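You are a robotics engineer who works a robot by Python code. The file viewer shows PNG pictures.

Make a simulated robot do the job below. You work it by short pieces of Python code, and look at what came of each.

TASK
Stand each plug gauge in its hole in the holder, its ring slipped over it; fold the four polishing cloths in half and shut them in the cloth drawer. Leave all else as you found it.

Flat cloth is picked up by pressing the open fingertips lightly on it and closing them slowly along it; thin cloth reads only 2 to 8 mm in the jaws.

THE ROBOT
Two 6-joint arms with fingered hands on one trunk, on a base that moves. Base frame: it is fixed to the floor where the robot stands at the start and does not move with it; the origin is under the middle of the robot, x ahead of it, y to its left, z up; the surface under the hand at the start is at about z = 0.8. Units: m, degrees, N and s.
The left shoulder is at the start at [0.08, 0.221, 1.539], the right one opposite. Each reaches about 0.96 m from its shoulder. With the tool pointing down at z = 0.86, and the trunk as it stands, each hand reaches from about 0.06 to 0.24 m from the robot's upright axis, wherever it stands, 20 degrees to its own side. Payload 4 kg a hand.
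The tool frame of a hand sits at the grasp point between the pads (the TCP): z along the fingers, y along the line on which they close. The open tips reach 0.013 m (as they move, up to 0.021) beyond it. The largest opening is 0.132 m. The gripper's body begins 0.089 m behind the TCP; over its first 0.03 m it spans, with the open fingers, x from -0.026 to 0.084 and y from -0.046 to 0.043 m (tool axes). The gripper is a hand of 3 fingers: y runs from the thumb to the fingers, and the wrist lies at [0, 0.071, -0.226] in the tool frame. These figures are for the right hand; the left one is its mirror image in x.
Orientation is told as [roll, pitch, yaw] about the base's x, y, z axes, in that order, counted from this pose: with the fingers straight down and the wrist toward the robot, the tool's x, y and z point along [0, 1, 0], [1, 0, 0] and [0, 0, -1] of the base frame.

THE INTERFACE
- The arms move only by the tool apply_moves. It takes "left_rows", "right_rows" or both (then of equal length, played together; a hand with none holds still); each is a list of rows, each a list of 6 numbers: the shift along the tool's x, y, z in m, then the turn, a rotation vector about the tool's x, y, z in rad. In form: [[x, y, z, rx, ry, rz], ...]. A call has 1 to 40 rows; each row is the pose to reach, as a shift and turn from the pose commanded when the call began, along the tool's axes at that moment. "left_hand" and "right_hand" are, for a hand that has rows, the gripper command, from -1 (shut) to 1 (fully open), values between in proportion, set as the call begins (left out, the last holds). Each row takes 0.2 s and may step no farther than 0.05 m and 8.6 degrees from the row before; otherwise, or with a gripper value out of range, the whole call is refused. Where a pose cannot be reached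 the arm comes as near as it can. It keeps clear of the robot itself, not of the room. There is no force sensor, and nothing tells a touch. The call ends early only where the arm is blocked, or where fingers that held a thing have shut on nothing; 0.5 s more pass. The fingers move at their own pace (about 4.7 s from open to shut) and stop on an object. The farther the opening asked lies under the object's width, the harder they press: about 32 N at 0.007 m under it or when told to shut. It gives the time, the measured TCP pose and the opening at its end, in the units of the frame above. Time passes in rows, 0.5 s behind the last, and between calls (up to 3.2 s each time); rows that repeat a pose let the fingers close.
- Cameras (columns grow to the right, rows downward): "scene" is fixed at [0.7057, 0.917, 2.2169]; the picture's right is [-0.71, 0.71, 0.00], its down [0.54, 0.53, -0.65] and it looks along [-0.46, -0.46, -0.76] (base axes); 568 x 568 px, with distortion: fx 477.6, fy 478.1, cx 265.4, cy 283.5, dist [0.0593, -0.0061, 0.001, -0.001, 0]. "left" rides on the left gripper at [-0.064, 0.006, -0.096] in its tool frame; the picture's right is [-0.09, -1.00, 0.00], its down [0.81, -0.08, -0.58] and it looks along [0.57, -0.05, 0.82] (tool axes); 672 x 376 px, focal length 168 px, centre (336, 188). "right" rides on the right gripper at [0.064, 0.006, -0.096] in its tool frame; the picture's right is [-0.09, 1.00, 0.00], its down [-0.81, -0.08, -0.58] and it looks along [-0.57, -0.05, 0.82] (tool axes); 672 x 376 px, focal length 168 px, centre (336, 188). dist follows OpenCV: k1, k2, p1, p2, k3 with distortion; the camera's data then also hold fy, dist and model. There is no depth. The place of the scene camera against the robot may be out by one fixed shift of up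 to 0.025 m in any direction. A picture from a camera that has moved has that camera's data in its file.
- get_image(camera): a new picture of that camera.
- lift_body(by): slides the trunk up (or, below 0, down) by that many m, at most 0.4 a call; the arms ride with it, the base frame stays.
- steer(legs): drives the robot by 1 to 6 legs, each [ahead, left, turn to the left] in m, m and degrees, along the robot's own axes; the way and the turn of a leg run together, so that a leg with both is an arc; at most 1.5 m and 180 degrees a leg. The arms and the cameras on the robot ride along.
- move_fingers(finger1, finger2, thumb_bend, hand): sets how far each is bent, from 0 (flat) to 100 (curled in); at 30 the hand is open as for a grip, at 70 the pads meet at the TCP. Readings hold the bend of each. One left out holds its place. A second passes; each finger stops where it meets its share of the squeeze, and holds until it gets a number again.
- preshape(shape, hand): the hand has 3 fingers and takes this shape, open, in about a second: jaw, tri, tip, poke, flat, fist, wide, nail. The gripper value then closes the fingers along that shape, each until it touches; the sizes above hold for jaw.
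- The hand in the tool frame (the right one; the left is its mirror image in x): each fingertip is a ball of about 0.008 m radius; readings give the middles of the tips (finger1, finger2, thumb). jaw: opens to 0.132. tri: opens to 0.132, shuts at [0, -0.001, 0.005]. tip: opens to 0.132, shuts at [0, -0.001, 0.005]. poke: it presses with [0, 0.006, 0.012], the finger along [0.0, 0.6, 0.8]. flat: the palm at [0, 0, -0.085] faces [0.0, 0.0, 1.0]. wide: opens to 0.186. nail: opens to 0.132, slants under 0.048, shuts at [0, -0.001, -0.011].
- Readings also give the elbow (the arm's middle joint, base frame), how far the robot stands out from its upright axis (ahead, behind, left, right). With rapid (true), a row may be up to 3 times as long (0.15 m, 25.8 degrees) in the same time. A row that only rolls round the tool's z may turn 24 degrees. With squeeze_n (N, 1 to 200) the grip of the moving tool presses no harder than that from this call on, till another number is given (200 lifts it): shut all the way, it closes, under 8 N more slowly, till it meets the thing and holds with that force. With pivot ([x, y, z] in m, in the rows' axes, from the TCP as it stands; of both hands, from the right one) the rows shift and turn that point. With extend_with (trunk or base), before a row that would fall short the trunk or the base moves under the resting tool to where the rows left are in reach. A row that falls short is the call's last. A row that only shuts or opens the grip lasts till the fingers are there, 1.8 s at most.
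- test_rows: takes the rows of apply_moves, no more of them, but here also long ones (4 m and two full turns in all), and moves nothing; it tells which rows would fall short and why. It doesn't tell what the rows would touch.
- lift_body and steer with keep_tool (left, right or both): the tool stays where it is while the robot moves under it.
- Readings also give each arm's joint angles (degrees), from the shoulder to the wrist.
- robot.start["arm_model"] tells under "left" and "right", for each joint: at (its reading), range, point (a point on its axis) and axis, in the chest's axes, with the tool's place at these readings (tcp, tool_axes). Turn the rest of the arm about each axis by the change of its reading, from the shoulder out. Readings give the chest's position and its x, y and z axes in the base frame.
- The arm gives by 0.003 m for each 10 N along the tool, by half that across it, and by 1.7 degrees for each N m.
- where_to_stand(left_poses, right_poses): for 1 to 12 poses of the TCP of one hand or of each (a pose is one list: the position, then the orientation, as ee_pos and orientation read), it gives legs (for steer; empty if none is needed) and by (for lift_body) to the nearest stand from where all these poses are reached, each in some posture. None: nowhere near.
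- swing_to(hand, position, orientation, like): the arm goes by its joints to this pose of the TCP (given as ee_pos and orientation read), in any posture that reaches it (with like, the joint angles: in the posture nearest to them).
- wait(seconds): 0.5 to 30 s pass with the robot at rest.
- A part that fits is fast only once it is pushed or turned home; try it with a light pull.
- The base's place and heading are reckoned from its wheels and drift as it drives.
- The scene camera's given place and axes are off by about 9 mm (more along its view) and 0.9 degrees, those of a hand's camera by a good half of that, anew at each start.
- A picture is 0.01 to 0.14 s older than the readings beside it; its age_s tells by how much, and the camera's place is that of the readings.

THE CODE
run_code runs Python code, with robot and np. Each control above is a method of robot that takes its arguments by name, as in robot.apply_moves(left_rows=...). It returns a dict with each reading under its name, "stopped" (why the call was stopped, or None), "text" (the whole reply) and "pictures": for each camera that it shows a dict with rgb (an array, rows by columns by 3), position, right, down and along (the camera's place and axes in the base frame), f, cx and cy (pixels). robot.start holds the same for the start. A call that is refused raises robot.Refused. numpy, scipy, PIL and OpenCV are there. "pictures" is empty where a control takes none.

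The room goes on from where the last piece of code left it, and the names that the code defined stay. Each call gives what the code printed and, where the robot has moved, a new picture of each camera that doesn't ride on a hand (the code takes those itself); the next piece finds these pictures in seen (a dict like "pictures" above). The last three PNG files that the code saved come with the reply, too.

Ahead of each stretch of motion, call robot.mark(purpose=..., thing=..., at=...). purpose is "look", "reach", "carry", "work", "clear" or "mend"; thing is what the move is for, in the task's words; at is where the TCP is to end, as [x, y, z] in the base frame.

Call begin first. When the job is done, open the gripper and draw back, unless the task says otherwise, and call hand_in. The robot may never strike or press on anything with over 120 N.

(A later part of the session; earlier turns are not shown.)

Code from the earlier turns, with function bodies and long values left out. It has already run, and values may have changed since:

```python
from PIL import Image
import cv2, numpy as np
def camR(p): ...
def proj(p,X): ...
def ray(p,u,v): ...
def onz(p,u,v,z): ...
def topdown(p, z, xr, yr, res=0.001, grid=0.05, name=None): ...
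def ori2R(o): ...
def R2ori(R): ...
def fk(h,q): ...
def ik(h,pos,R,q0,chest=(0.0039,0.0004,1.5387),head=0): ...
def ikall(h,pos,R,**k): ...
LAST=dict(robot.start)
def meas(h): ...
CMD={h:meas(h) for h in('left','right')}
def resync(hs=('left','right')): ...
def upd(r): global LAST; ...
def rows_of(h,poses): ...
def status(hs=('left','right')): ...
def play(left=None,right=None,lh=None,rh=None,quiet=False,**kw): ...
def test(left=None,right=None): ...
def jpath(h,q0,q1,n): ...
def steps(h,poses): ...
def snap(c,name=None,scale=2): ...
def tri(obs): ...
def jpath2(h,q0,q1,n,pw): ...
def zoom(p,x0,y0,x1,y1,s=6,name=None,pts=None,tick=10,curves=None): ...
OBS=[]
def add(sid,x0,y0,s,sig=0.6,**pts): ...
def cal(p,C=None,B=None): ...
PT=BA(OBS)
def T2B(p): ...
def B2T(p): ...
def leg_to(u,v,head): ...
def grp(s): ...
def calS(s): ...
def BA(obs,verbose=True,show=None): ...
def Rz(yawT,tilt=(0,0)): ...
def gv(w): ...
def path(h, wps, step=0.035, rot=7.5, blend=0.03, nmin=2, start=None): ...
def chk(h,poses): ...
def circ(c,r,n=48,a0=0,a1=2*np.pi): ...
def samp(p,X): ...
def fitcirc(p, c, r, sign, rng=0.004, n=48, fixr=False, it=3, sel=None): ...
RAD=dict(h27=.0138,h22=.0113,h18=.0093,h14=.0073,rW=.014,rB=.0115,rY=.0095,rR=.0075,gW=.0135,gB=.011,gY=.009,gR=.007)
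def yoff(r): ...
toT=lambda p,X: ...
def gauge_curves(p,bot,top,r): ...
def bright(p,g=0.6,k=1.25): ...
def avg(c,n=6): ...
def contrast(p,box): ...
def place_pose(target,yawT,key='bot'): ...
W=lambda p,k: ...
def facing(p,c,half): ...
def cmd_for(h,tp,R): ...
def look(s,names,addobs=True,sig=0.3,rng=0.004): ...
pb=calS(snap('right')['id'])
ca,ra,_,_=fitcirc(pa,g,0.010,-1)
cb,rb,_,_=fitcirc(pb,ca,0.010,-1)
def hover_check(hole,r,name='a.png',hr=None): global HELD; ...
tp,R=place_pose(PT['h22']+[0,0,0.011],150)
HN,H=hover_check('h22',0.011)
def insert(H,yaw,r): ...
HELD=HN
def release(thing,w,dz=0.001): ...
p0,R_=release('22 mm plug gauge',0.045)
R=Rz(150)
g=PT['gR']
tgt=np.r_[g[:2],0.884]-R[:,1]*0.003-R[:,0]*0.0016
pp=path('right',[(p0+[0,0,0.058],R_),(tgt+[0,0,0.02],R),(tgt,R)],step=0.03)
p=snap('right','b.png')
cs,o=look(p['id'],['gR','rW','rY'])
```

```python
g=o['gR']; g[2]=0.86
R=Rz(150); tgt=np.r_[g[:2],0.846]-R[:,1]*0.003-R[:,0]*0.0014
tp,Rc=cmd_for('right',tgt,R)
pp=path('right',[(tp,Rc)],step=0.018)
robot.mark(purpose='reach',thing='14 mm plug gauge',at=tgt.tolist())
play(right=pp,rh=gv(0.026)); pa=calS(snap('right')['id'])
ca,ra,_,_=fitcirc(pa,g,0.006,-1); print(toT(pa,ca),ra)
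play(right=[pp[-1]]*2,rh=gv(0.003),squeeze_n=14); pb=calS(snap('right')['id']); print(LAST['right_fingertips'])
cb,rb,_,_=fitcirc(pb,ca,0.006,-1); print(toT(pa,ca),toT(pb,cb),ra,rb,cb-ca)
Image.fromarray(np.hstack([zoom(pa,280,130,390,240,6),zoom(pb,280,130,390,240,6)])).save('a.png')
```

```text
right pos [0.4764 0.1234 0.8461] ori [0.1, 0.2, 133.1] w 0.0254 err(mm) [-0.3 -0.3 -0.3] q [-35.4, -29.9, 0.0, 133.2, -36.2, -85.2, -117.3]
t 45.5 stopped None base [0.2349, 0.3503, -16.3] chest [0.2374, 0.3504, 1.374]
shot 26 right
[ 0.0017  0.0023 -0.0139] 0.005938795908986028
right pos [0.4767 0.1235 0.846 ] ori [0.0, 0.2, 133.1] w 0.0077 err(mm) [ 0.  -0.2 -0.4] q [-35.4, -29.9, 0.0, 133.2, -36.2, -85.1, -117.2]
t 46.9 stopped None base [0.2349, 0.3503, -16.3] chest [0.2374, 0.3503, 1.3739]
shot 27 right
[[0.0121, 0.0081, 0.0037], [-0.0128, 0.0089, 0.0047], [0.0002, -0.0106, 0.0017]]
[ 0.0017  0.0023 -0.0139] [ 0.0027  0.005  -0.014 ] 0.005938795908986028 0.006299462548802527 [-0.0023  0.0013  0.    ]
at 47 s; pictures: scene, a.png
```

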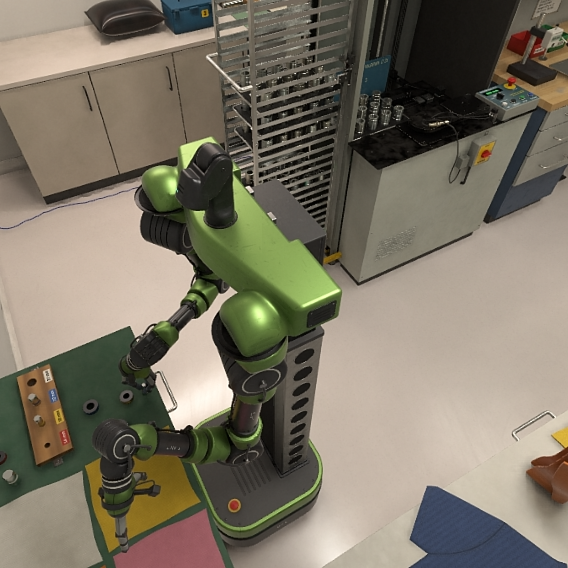

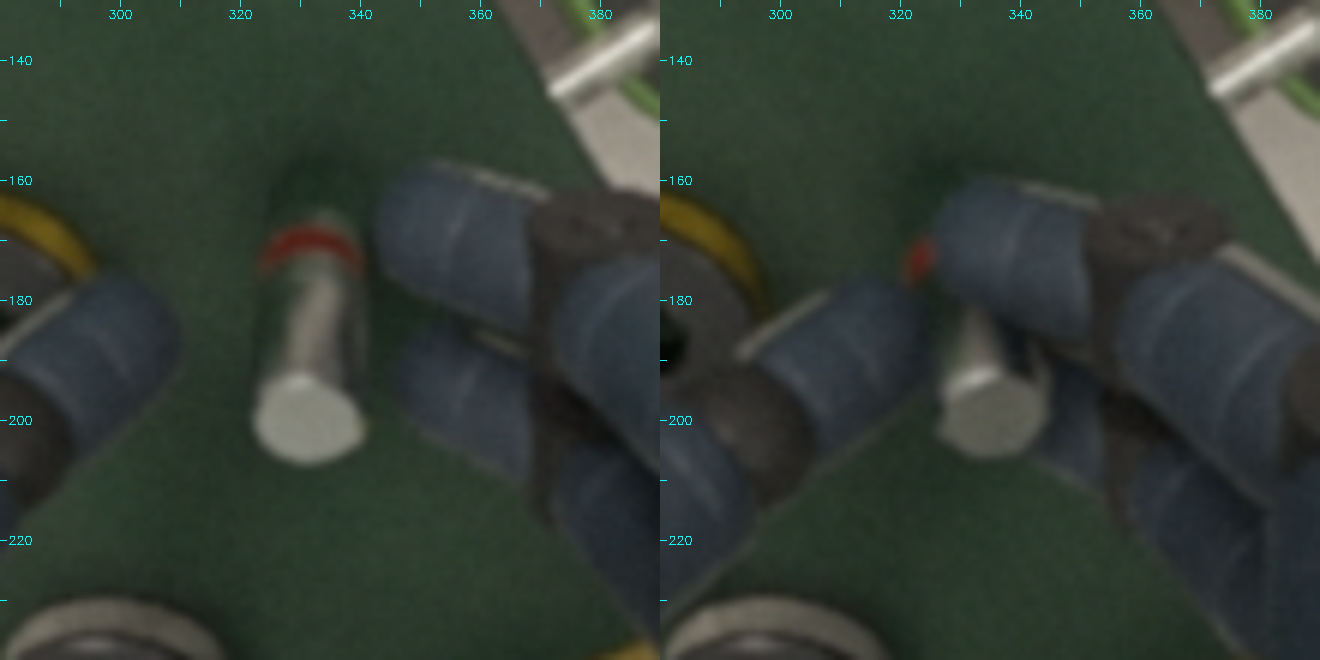

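```python
HELD=dict(top=toT(pb,cb+[0,0,0.0005])); HELD['bot']=np.array([0.0005,-0.0025,HELD['top'][2]+0.0595]); print(HELD)
zoom(contrast(pb,(305,140,365,220)),305,140,365,220,11,'b.png',curves=gauge_curves(pb,W(pb,'bot'),W(pb,'top'),.007))
tp,R=place_pose(PT['h14']+[0,0,0.011],150); p0,R_=CMD['right']
pp=path('right',[(p0+[0,0,0.055],R_),(tp+[0,0,0.025],R),(tp,R)],step=0.03)
test(right=pp)
robot.mark(purpose='carry',thing='14 mm plug gauge',at=tp.tolist())
play(right=pp); HN,H=hover_check('h14',0.007)
```

```text
{'top': array([ 0.0027,  0.005 , -0.0145]), 'bot': array([ 0.0005, -0.0025,  0.045 ])}
every row is in reach
right fingertips at the last pose, as now bent (base frame): [[0.762, 0.061, 0.874], [0.779, 0.078, 0.872], [0.783, 0.056, 0.873]]
right pos [0.7771 0.0635 0.8769] ori [2.3, -7.2, 133.0] w 0.0077 err(mm) [ 0.4 -0.1 -0.4] q [-15.0, 20.7, 0.0, 88.1, -24.1, -85.8, -138.9]
t 50.2 stopped None base [0.2349, 0.3503, -16.3] chest [0.2391, 0.3503, 1.374]
shot 28 right
[[0.0121, 0.0081, 0.0037], [-0.0128, 0.0089, 0.0047], [0.0002, -0.0106, 0.0017]]
top [ 0.0027  0.0052 -0.0145] [ 0.0027  0.005  -0.0145] 0.00585083019512024 0.10013346175537534
hole [ 0.0004 -0.0001  0.    ] 0.08449555377877063 37
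foot [-0.0004 -0.0013  0.    ] 0.0774355770401117 28 foot-hole [-0.0005 -0.0013  0.0116] top-hole [-0.0001  0.0002  0.0706]
at 50 s; pictures: scene, b.png, a.png
```

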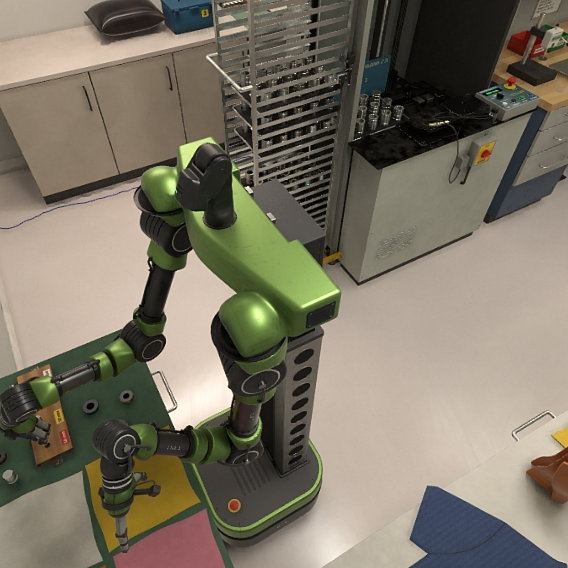

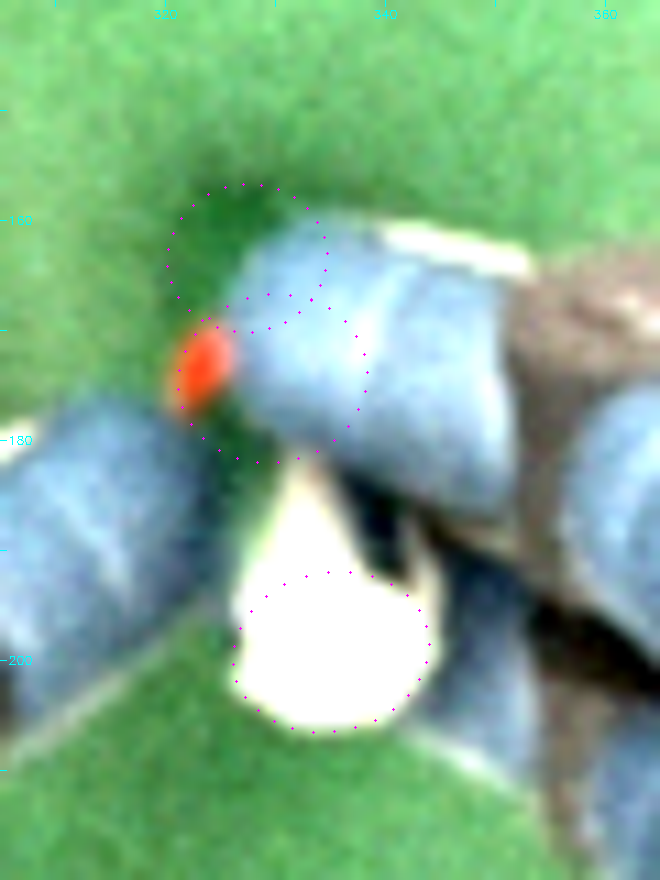

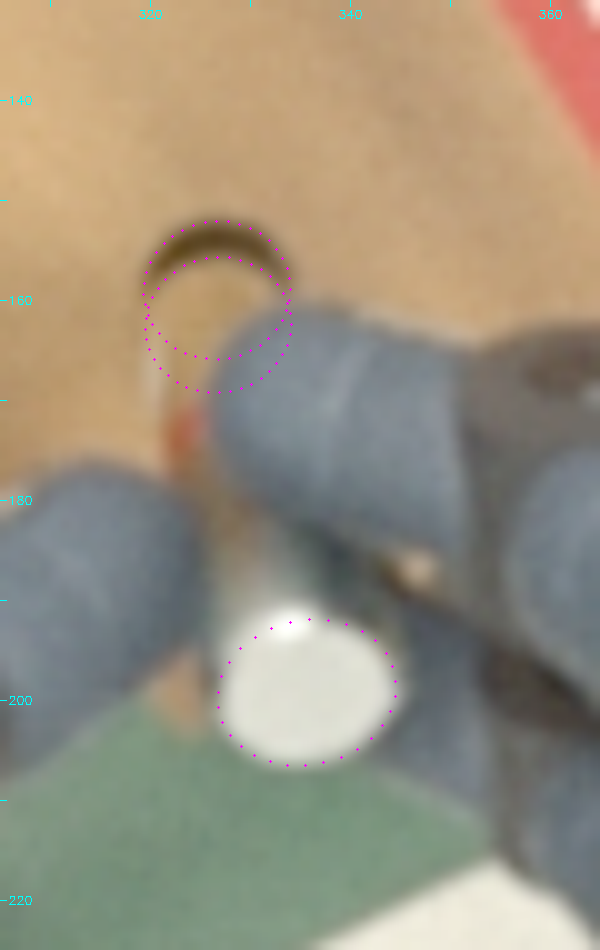

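```python
HELD=HN; insert(H,150,0.007)
```

```text
right pos [0.7772 0.0636 0.8608] ori [1.1, -8.1, 132.7] w 0.0077 err(mm) [ 0.3 -0.1  0. ] q [-14.3, 20.1, 0.0, 86.4, -22.7, -83.6, -137.7]
t 51.6 stopped None base [0.2349, 0.3503, -16.3] chest [0.2392, 0.3503, 1.3739]
shot 29 right
defl 0.00045477236064217497 top shift [-0.0001  0.0002  0.    ]
right pos [0.7773 0.0634 0.8482] ori [1.0, -8.1, 132.7] w 0.0077 err(mm) [ 0.4 -0.3  0.9] q [-14.3, 19.8, 0.0, 84.6, -22.8, -81.7, -136.9]
t 52.8 stopped None base [0.2349, 0.3503, -16.3] chest [0.2388, 0.3505, 1.374]
shot 30 right
top [ 0.0024  0.0055 -0.0145] [0.     0.0002 0.0419]
at 53 s; pictures: scene, a.png
```

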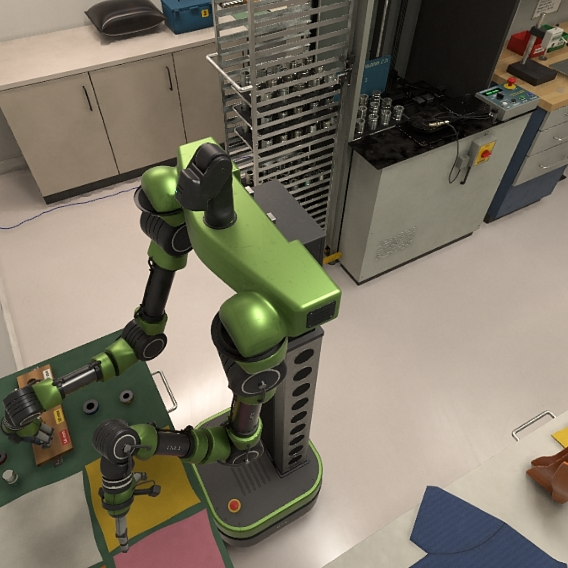

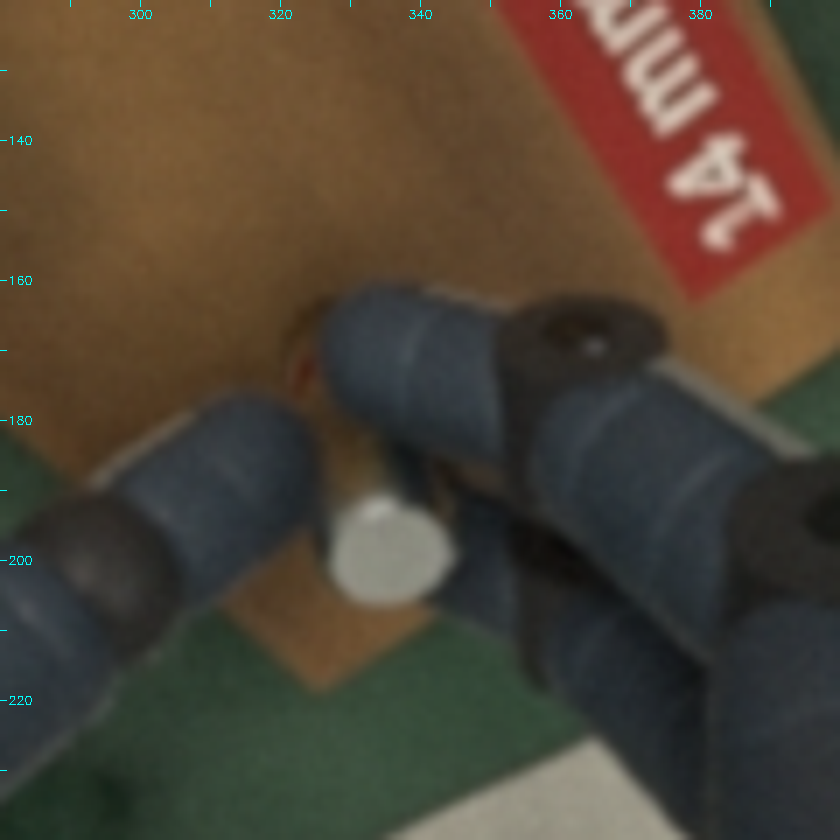

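```python
PT['GR']=np.r_[H[:2],0.8637]; RAD['GR']=0.006
p0,R_=release('14 mm plug gauge',0.04)
R=Rz(140); g=PT['gW']; tgt=np.r_[g[:2],0.884]-R[:,1]*0.002-R[:,0]*0.0012
pp=path('right',[(p0+[0,0,0.052],R_),(tgt+[0,0,0.014],R),(tgt,R)],step=0.025)
test(right=pp)
robot.mark(purpose='reach',thing='27 mm plug gauge',at=tgt.tolist())
play(right=pp,rh=gv(0.052)); p=snap('right','b.png'); print(LAST['right_fingertips'])
cs,o=look(p['id'],['gW','rR'])
zoom(p,260,120,420,240,6,'a.png',curves=cs);
```

```text
every row is in reach
right fingertips at the last pose, as now bent (base frame): [[0.861, 0.101, 0.878], [0.882, 0.114, 0.878], [0.902, 0.059, 0.879]]
right pos [0.8866 0.0842 0.8834] ori [-0.1, -0.2, 123.0] w 0.0521 err(mm) [ 0.2  0.1 -0.6] q [-19.3, 36.4, 0.0, 62.6, -34.3, -78.3, -119.5]
t 56.1 stopped None base [0.2349, 0.3503, -16.3] chest [0.2396, 0.3504, 1.374]
shot 31 right
[[0.0112, 0.0326, 0.0046], [-0.012, 0.0336, 0.0048], [-0.0001, -0.0342, 0.0042]]
31 gW d(mm) [-0.44  0.09] dia 25.82 res 0.14 48 
31 rR d(mm) [ 1.38 -0.93] dia 14.53 res 0.16 48
at 56 s; pictures: scene, b.png, a.png
```

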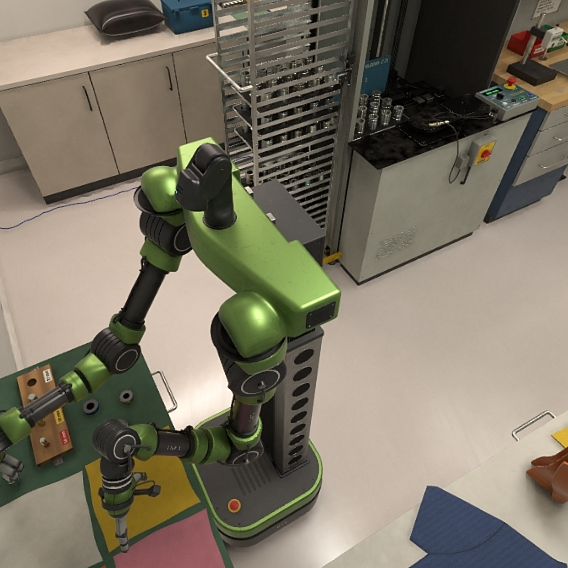

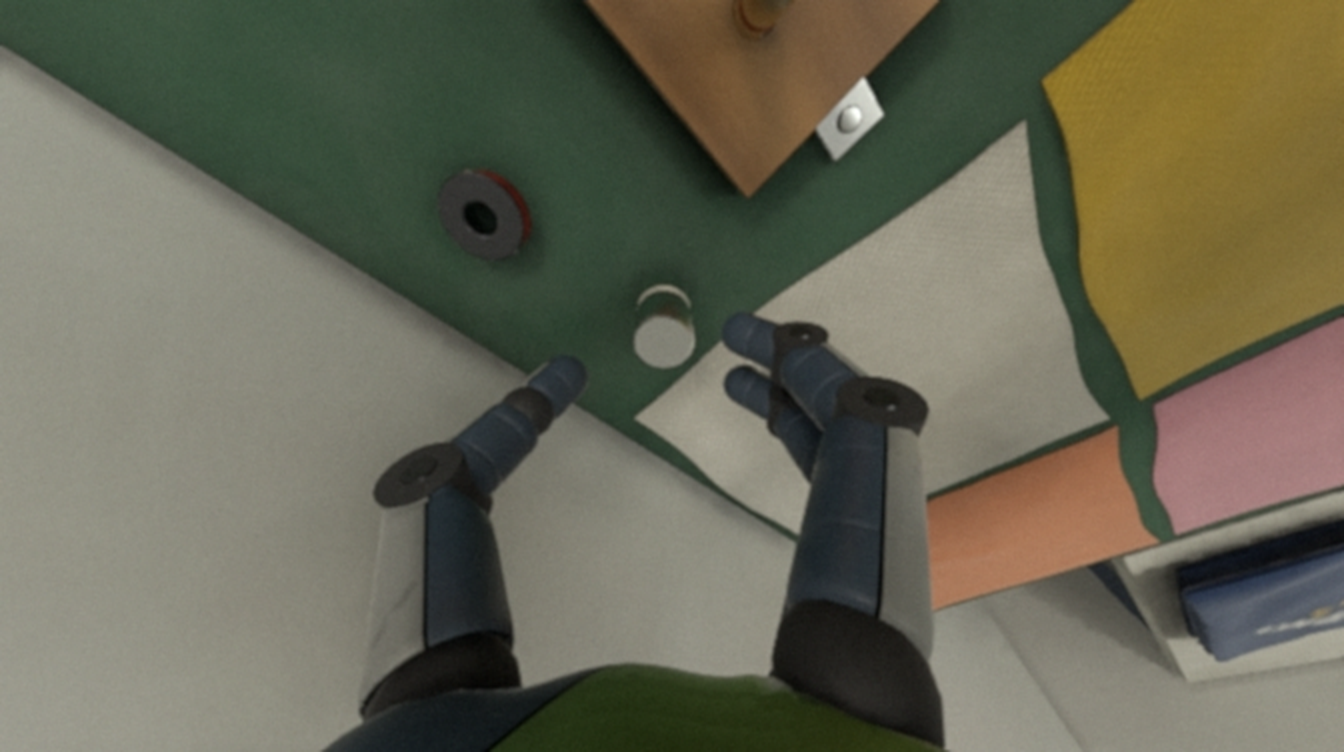

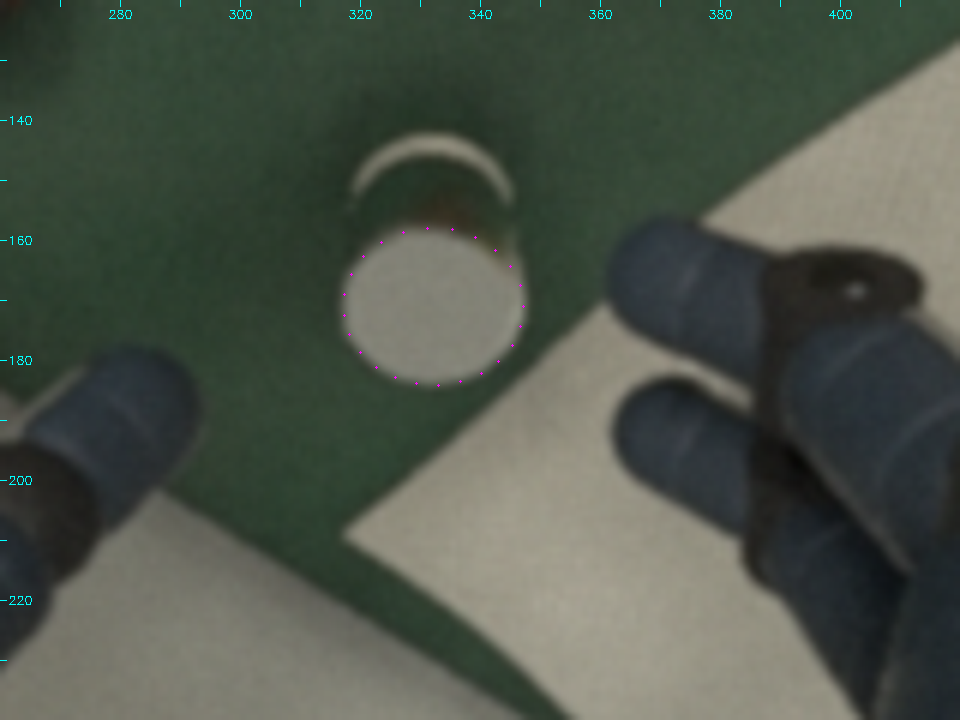

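```python
p=calS(31); g,_,_,_=fitcirc(p,np.r_[o['gW'][:2],0.86],0.0127,-1)
R=Rz(140); tgt=np.r_[g[:2],0.846]-R[:,1]*0.002-R[:,0]*0.001
tp,Rc=cmd_for('right',tgt,R)
pp=path('right',[(tp,Rc)],step=0.018)
robot.mark(purpose='reach',thing='27 mm plug gauge',at=tgt.tolist())
play(right=pp,rh=gv(0.04)); pa=calS(snap('right')['id'])
ca,ra,_,_=fitcirc(pa,g,0.0127,-1); print(toT(pa,ca),ra)
play(right=[pp[-1]]*2,rh=gv(0.018),squeeze_n=28); pb=calS(snap('right')['id']); print(LAST['right_fingertips'])
cb,rb,_,_=fitcirc(pb,ca,0.0127,-1); print(toT(pa,ca),toT(pb,cb),ra,rb,cb-ca)
Image.fromarray(np.hstack([zoom(pa,280,130,390,240,6),zoom(pb,280,130,390,240,6)])).save('a.png')
```

```text
right pos [0.886  0.0835 0.8459] ori [-0.1, 0.2, 123.0] w 0.0381 err(mm) [ 1.1 -0.1 -0.7] q [-19.4, 36.1, 0.0, 56.8, -35.6, -73.1, -115.7]
t 57.3 stopped None base [0.2349, 0.3503, -16.3] chest [0.2397, 0.3505, 1.374]
shot 32 right
[ 0.0016  0.002  -0.0141] 0.012268214814417026
right pos [0.8857 0.0835 0.8452] ori [-0.1, 0.2, 123.0] w 0.0242 err(mm) [ 0.8 -0.1 -1.4] q [-19.4, 36.1, 0.0, 56.8, -35.6, -73.1, -115.7]
t 59.3 stopped None base [0.2349, 0.3503, -16.3] chest [0.24, 0.3504, 1.3739]
shot 33 right
[[0.0119, 0.0166, 0.0044], [-0.0117, 0.0198, 0.0039], [0.0003, -0.0165, 0.002]]
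[ 0.0016  0.002  -0.0141] [ 0.0007  0.0026 -0.0148] 0.012268214814417026 0.012502589928226346 [0.0001 0.001  0.    ]
at 59 s; pictures: scene, a.png
```

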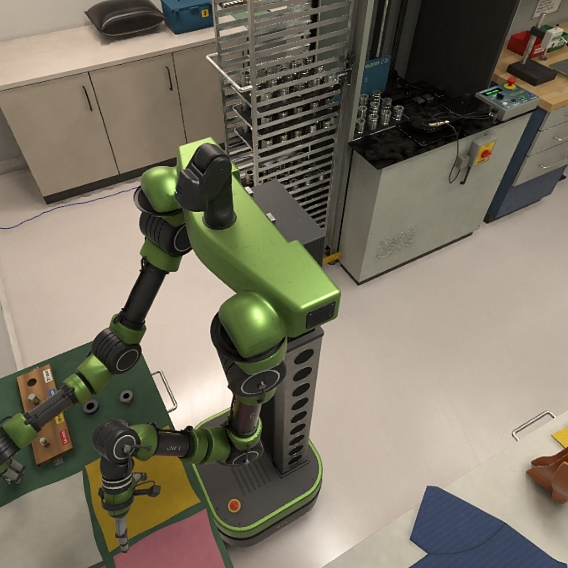

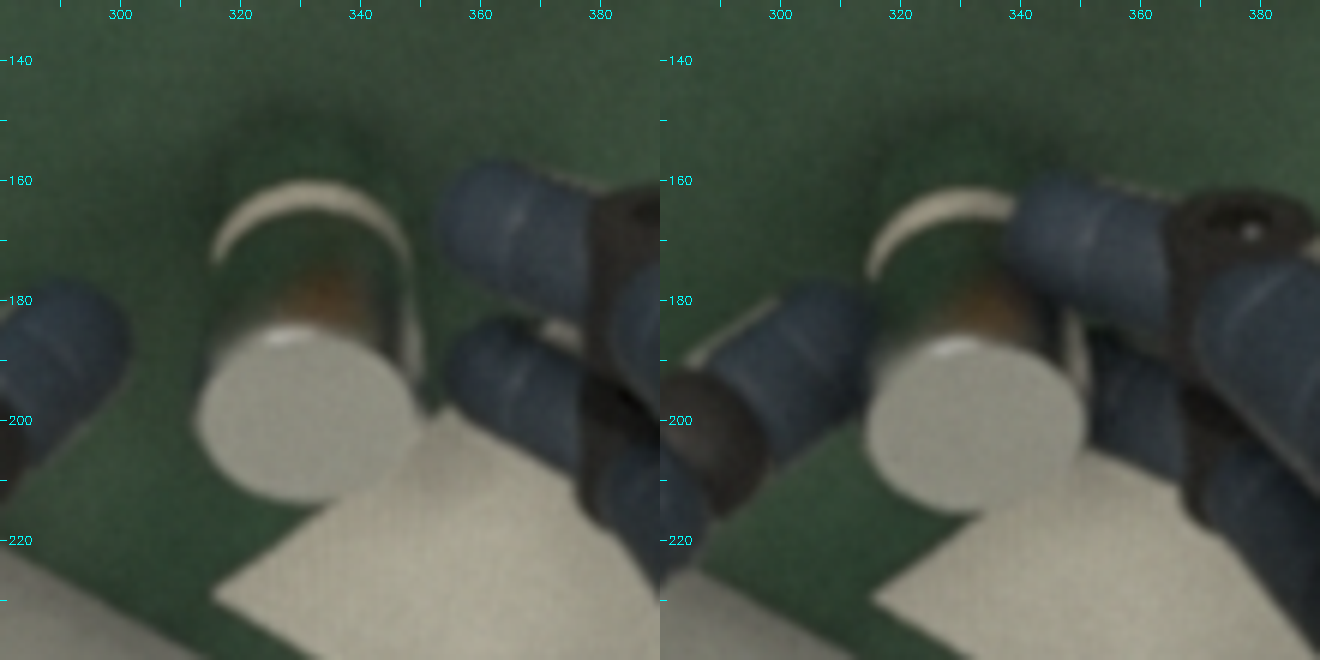

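```python
HELD=dict(top=toT(pb,cb),bot=toT(pb,np.r_[ca[:2],ca[2]-0.0598])+[0,-0.0012,0]); print(HELD)
tp,R=place_pose(PT['h27']+[0,0,0.011],140); p0,R_=CMD['right']
pp=path('right',[(p0+[0,0,0.06],R_),(T2B([0.40,0.17,0.915]),R),(tp+[0,0,0.028],R),(tp,R)],step=0.03)
test(right=pp)
robot.mark(purpose='carry',thing='27 mm plug gauge',at=tp.tolist())
play(right=pp); HN,H=hover_check('h27',0.0135)
```

```text
{'top': array([ 0.0007,  0.0026, -0.0148]), 'bot': array([0.0014, 0.0008, 0.045 ])}
every row is in reach
right fingertips at the last pose, as now bent (base frame): [[0.689, -0.154, 0.873], [0.709, -0.139, 0.873], [0.718, -0.175, 0.874]]
right pos [ 0.7088 -0.1618  0.8762] ori [-0.6, -1.6, 123.0] w 0.0239 err(mm) [ 0.1 -0.6 -0.9] q [11.3, 16.3, 0.0, 93.5, -17.7, -75.5, -151.7]
t 63.4 stopped None base [0.2349, 0.3503, -16.3] chest [0.2392, 0.3494, 1.3739]
shot 34 right
[[0.012, 0.0159, 0.0042], [-0.0119, 0.0176, 0.0042], [0.0003, -0.0165, 0.002]]
top [ 0.0005  0.0023 -0.0148] [ 0.0007  0.0026 -0.0148] 0.012407250057291378 0.11274958297202795
hole [-0.0003  0.      0.    ] 0.043457919101194675 37
foot [0.0005 0.     0.    ] 0.09946380139977916 27 foot-hole [ 0.0009 -0.0007  0.0111] top-hole [ 0.0008 -0.0007  0.07  ]
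at 63 s; pictures: scene, a.png
```

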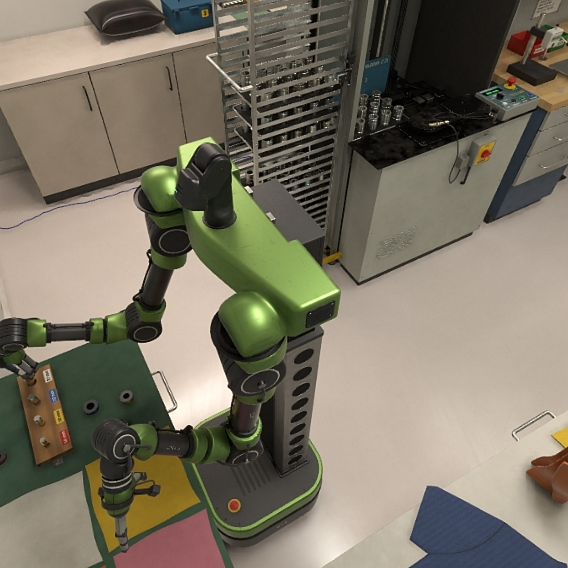

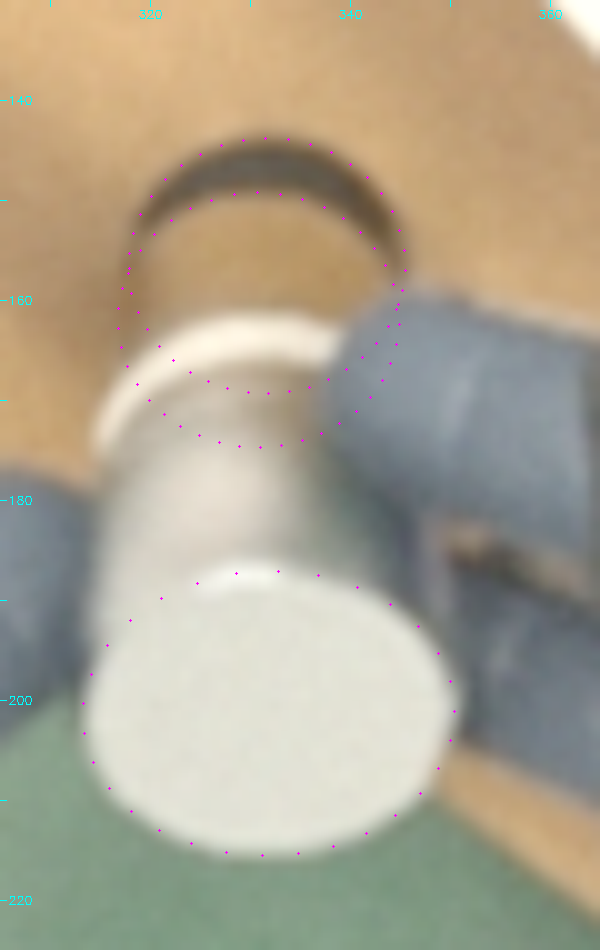

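```python
HELD=HN; insert(H,140,0.0135)
PT['GW']=np.r_[H[:2],0.8633]; RAD['GW']=0.0125
BA(OBS,verbose=False)
for k in('rW','rB','rY','rR','h27','h22','h18','h14'): print(k,PT[k],B2T(PT[k]))
ims=[]
for s,n,ro in((19,'rW',.026),(19,'rB',.0235),(19,'rY',.0215),(31,'rR',.0195)):
    p=calS(s); c=PT[n]
    im=topdown(bright(p),c[2],(c[0]-.04,c[0]+.04),(c[1]-.04,c[1]+.04),res=0.0002,grid=0)[:400,:400].copy()
    for rr in(RAD[n],ro): cv2.circle(im,(198,198),int(rr/0.0002),(255,0,255),1)
    ims.append(im)
Image.fromarray(np.vstack([np.hstack(ims[:2]),np.hstack(ims[2:])])).save('b.png')
```

```text
right pos [ 0.7086 -0.1606  0.8603] ori [-0.6, -1.6, 123.0] w 0.0236 err(mm) [ 0.6 -0.1 -0.6] q [11.2, 15.7, 0.0, 91.7, -17.9, -73.1, -150.8]
t 64.8 stopped None base [0.2349, 0.3503, -16.3] chest [0.2391, 0.3494, 1.3739]
shot 35 right
defl 0.00024287767759179069 top shift [ 0.0001 -0.0001 -0.    ]
right pos [ 0.708  -0.1609  0.8489] ori [-0.6, -1.5, 123.0] w 0.0232 err(mm) [ 0.  -0.4  1.5] q [11.3, 15.4, 0.0, 90.2, -18.1, -71.3, -150.3]
t 65.9 stopped None base [0.2349, 0.3503, -16.3] chest [0.2386, 0.3499, 1.374]
shot 36 right
top [ 0.0005  0.0014 -0.0148] [ 0.0004 -0.0005  0.0427]
left [-0.0035 -0.0036  0.005  -0.0038 -0.0067  0.0129 -0.0004] [0.0009 0.001  0.0011 0.0021 0.0018 0.0015 0.0019]
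right [ 0.006  -0.003  -0.009   0.0005  0.0032  0.0121 -0.001 ] [0.0004 0.0006 0.0006 0.0009 0.0009 0.0007 0.0015]
scene [-0.0151  0.0052  0.005  -0.0079 -0.      0.0057  0.0004] [0.0085 0.0094 0.0069 0.0058 0.0054 0.0039 0.003 ]
grp 0 [0.0043 0.0044 0.0048]
rW [0.5977 0.1612 0.8126] [0.145  0.366  0.8126]
rB [0.6207 0.0404 0.8125] [0.2023 0.2573 0.8125]
rY [0.5239 0.0914 0.8125] [0.0948 0.2778 0.8125]
rR [ 0.8867 -0.0108  0.8109] [0.4717 0.2861 0.8109]
h27 [ 0.7067 -0.1599  0.8211] [0.3431 0.0909 0.8211]
h22 [ 0.7293 -0.0823  0.8214] [0.3421 0.1717 0.8214]
h18 [ 0.752  -0.0074  0.8212] [0.3418 0.25   0.8212]
h14 [0.7729 0.0644 0.8215] [0.3409 0.3247 0.8215]
at 66 s; pictures: scene, a.png, b.png
```

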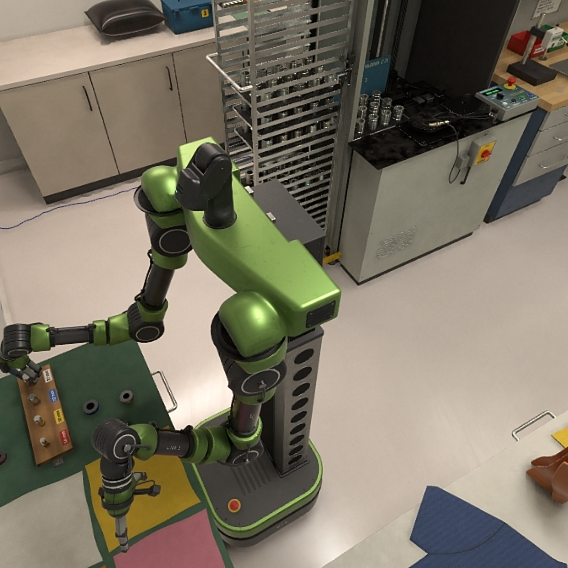

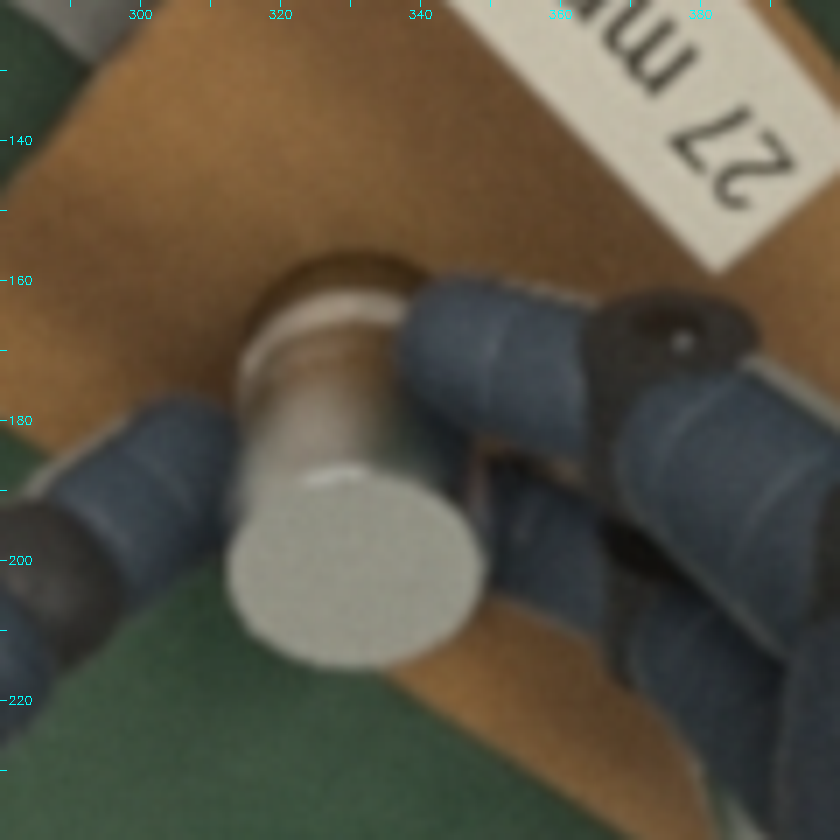

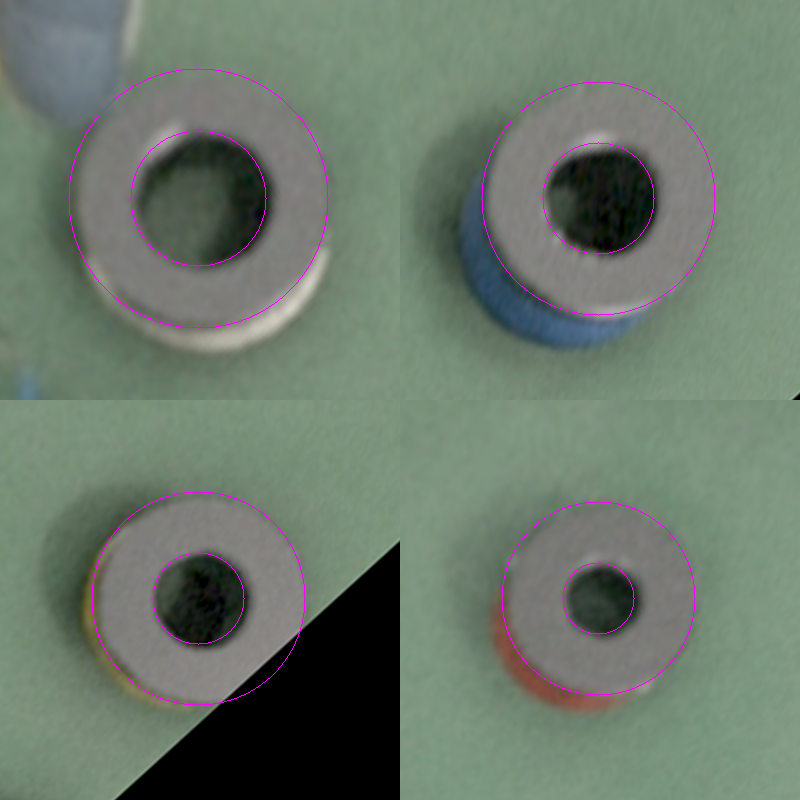

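```python
RO=dict(rW=.0255,rB=.023,rY=.021,rR=.019)
p0,R_=release('27 mm plug gauge',0.055)
p=calS(snap('right')['id']); cs,o=look(p['id'],['GW'],addobs=False); PT['GW']=o['GW']; zoom(p,260,120,420,240,6,'b.png',curves=cs)
def ring_pose(c,n,yaw,z):
    R=Rz(yaw); return np.r_[c[:2],z]-R[:,1]*yoff(RO[n])-R[:,0]*0.001,R
tgt,R=ring_pose(PT['rB'],'rB',150,0.845)
pp=path('right',[(p0+[0,0,0.055],R_),(tgt+[0,0,0.05],R),(tgt,R)],step=0.03,blend=0.025)
test(right=pp)
robot.mark(purpose='reach',thing='22 mm ring',at=tgt.tolist())
play(right=pp,rh=gv(0.066)); p=snap('right'); print(LAST['right_fingertips'])
cs,o=look(p['id'],['rB'])
zoom(p,260,120,420,240,6,'a.png',curves=cs);
```

```text
shot 37 right
37 GW d(mm) [0.2  0.19] dia 24.74 res 0.1 46 
every row is in reach
right fingertips at the last pose, as now bent (base frame): [[0.59, 0.058, 0.839], [0.607, 0.074, 0.839], [0.647, 0.014, 0.84]]
right pos [0.6227 0.0409 0.8448] ori [-0.1, 0.1, 132.8] w 0.0654 err(mm) [ 0.7  0.3 -0.2] q [-12.6, -7.6, 0.0, 116.3, -26.6, -78.4, -138.6]
t 70.5 stopped None base [0.2349, 0.3503, -16.3] chest [0.2381, 0.3504, 1.374]
shot 38 right
[[0.0119, 0.0416, 0.0051], [-0.0115, 0.0401, 0.0057], [-0.0002, -0.042, 0.004]]
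38 rB d(mm) [-0.11 -0.13] dia 22.6 res 0.21 48
at 71 s; pictures: scene, b.png, a.png
```

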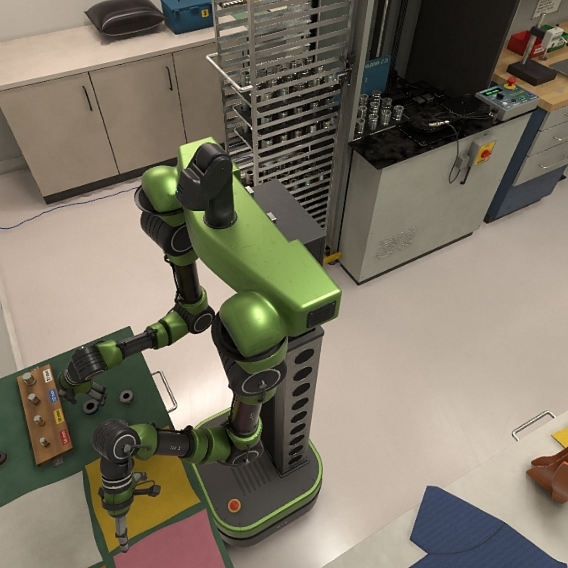

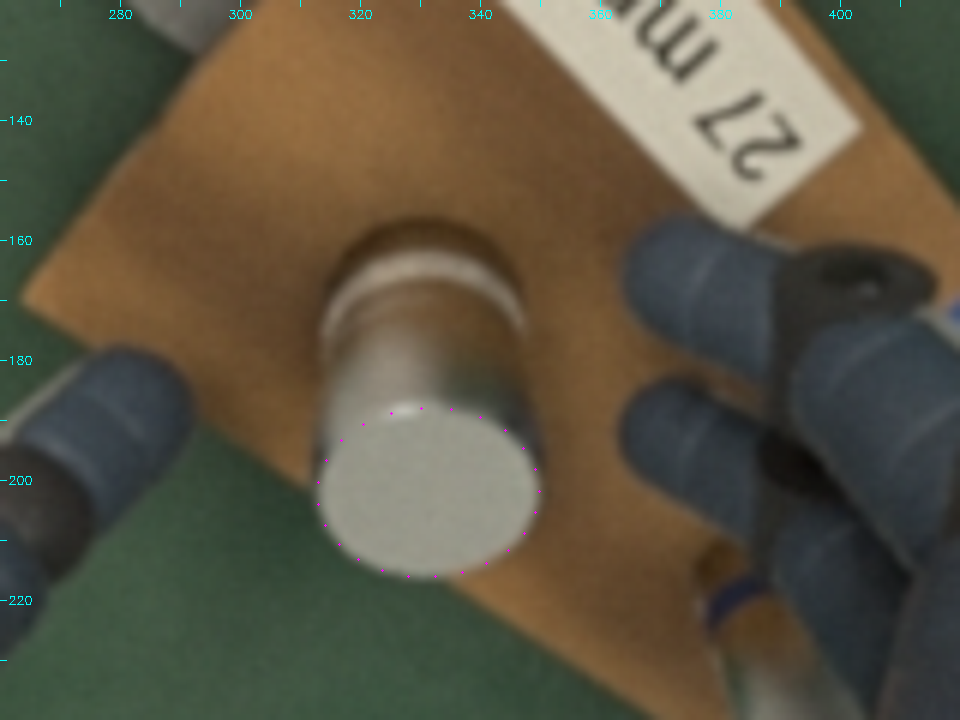

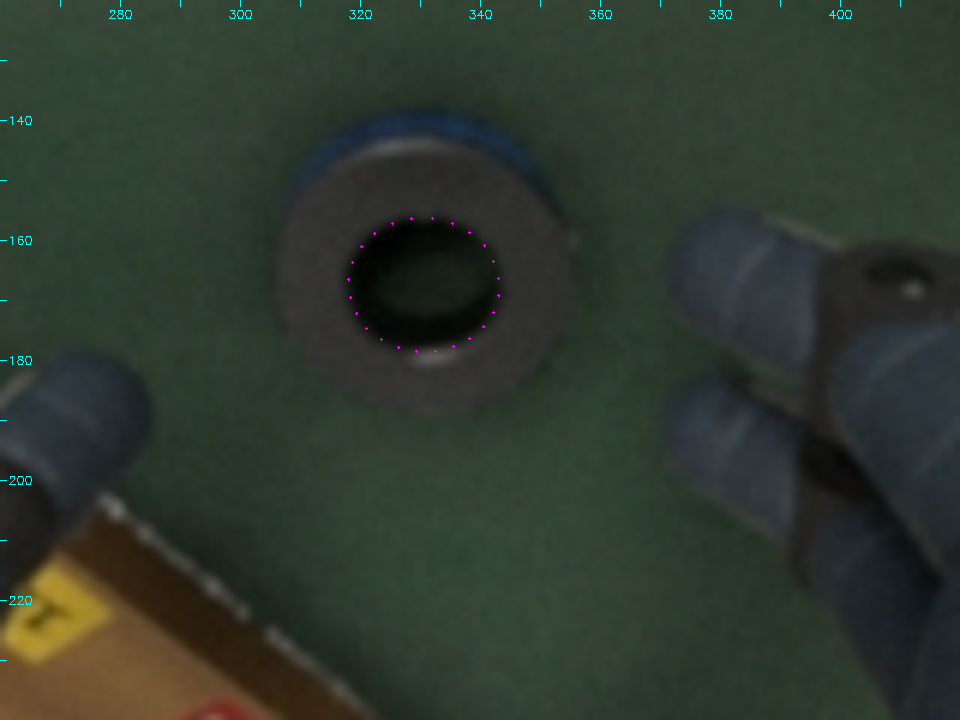

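```python
def grip_ring(n,c,yaw,z=0.8135,f=12):
    global pa,pb,ca,cb
    tgt,R=ring_pose(c,n,yaw,z); tp,Rc=cmd_for('right',tgt,R)
    d=tp-CMD['right'][0]; pp=[(tp-d*s,Rc) for s in(0.65,0.3,0.1,0)]
    robot.mark(purpose='reach',thing='%d mm ring'%round((RO[n]-.012)*2000),at=tgt.tolist())
    play(right=pp,rh=gv(2*RO[n]+0.012)); pa=calS(snap('right')['id'])
    ca,ra,_,_=fitcirc(pa,c,RAD[n],1)
    play(right=[pp[-1]]*2,rh=gv(2*RO[n]-0.008),squeeze_n=f); pb=calS(snap('right')['id']); print(LAST['right_fingertips'])
    cb,rb,_,_=fitcirc(pb,ca,RAD[n],1); print(toT(pa,ca),toT(pb,cb),ra,rb,cb-ca)
    Image.fromarray(np.hstack([zoom(bright(pa),270,130,400,240,5),zoom(bright(pb),270,130,400,240,5)])).save('a.png')
grip_ring('rB',o['rB'],150)
```

```text
right pos [0.6217 0.0402 0.8142] ori [-0.1, -0.3, 133.3] w 0.058 err(mm) [0.6 0.1 0.5] q [-12.2, -8.3, 0.0, 111.9, -26.5, -73.6, -137.1]
t 72.5 stopped None base [0.2349, 0.3503, -16.3] chest [0.2378, 0.3508, 1.374]
shot 39 right
right pos [0.6216 0.0402 0.8138] ori [0.0, -0.3, 133.3] w 0.0406 err(mm) [0.5 0.1 0.1] q [-12.2, -8.4, 0.0, 111.9, -26.6, -73.6, -137.0]
t 73.9 stopped None base [0.2349, 0.3503, -16.3] chest [0.2378, 0.3507, 1.3739]
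shot 40 right
[[0.012, 0.0281, 0.0044], [-0.012, 0.0294, 0.0048], [-0.0008, -0.0262, 0.0028]]
[0.0006 0.0009 0.0017] [0.0005 0.002  0.0013] 0.01137152819100467 0.01143397653537851 [-0.0009  0.0009  0.    ]
at 74 s; pictures: scene, a.png
```

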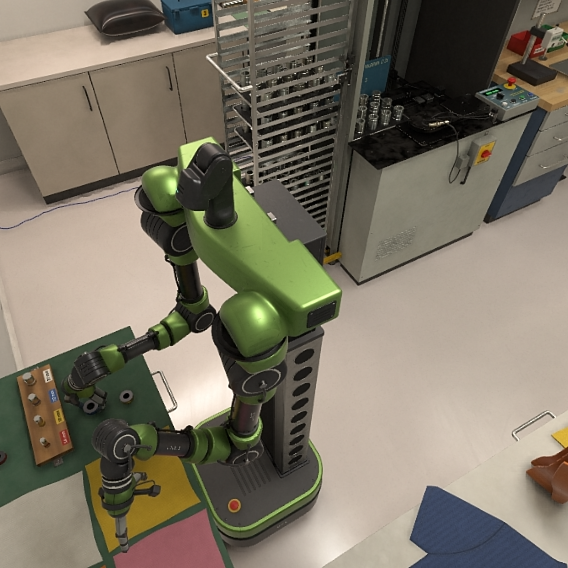

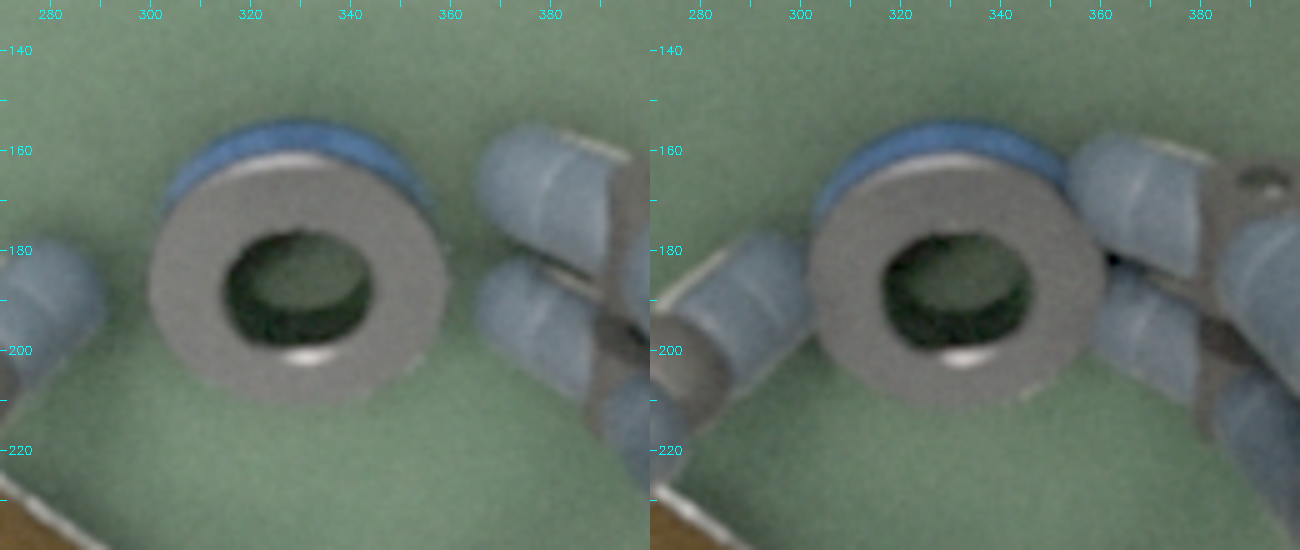

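```python
RH=0.0128
def set_ring():
    global HELD
    HELD=dict(top=toT(pb,cb),bot=toT(pb,cb-[0,0,RH]))
def ring_hover(n,G,name='a.png'):
    p=calS(snap('right')['id']); print(LAST['right_fingertips'])
    ct,rr,e,k=fitcirc(p,W(p,'top'),RO[n]-0.0005,1,rng=0.002); print('outer',toT(p,ct),rr,e,k)
    print('held',HELD['top'],'ring-gauge',W(p,'bot')-PT[G])
    zoom(bright(p),285,135,385,225,10,name,curves=[proj(p,circ(W(p,'top'),RAD[n],36)),proj(p,circ(W(p,'top'),RO[n]-.0005,50)),proj(p,circ(PT[G],RAD[G],60))])
    return p
def carry_ring(n,G,yaw,via=()):
    tp,R=place_pose(PT[G]+[0,0,0.007],yaw); p0,R_=CMD['right']
    pp=path('right',[(np.r_[p0[:2],0.905],R_)]+[(v,R) for v in via]+[(np.r_[tp[:2],0.905],R),(tp,R)],step=0.03,blend=0.04)
    test(right=pp)
    robot.mark(purpose='carry',thing='%d mm ring'%round((RO[n]-.012)*2000),at=tp.tolist())
    play(right=pp); return ring_hover(n,G)
set_ring(); p=carry_ring('rB','GB',150)
```

```text
every row is in reach
right fingertips at the last pose, as now bent (base frame): [[0.704, -0.072, 0.879], [0.72, -0.055, 0.879], [0.749, -0.103, 0.88]]
right pos [ 0.7316 -0.0841  0.8832] ori [0.1, -0.2, 133.3] w 0.0391 err(mm) [ 0.4 -0.5 -1.2] q [2.2, 13.7, 0.0, 98.0, -18.0, -76.0, -153.5]
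t 76.6 stopped None base [0.2349, 0.3503, -16.3] chest [0.2388, 0.3499, 1.374]
shot 41 right
[[0.012, 0.0281, 0.0044], [-0.012, 0.0294, 0.0048], [0.0003, -0.0284, 0.004]]
outer [0.0019 0.001  0.0013] 0.02299594059494577 0.23312479988401094 45
held [0.0005 0.002  0.0013] ring-gauge [ 0.0004 -0.0005  0.0058]
at 77 s; pictures: scene, a.png
```

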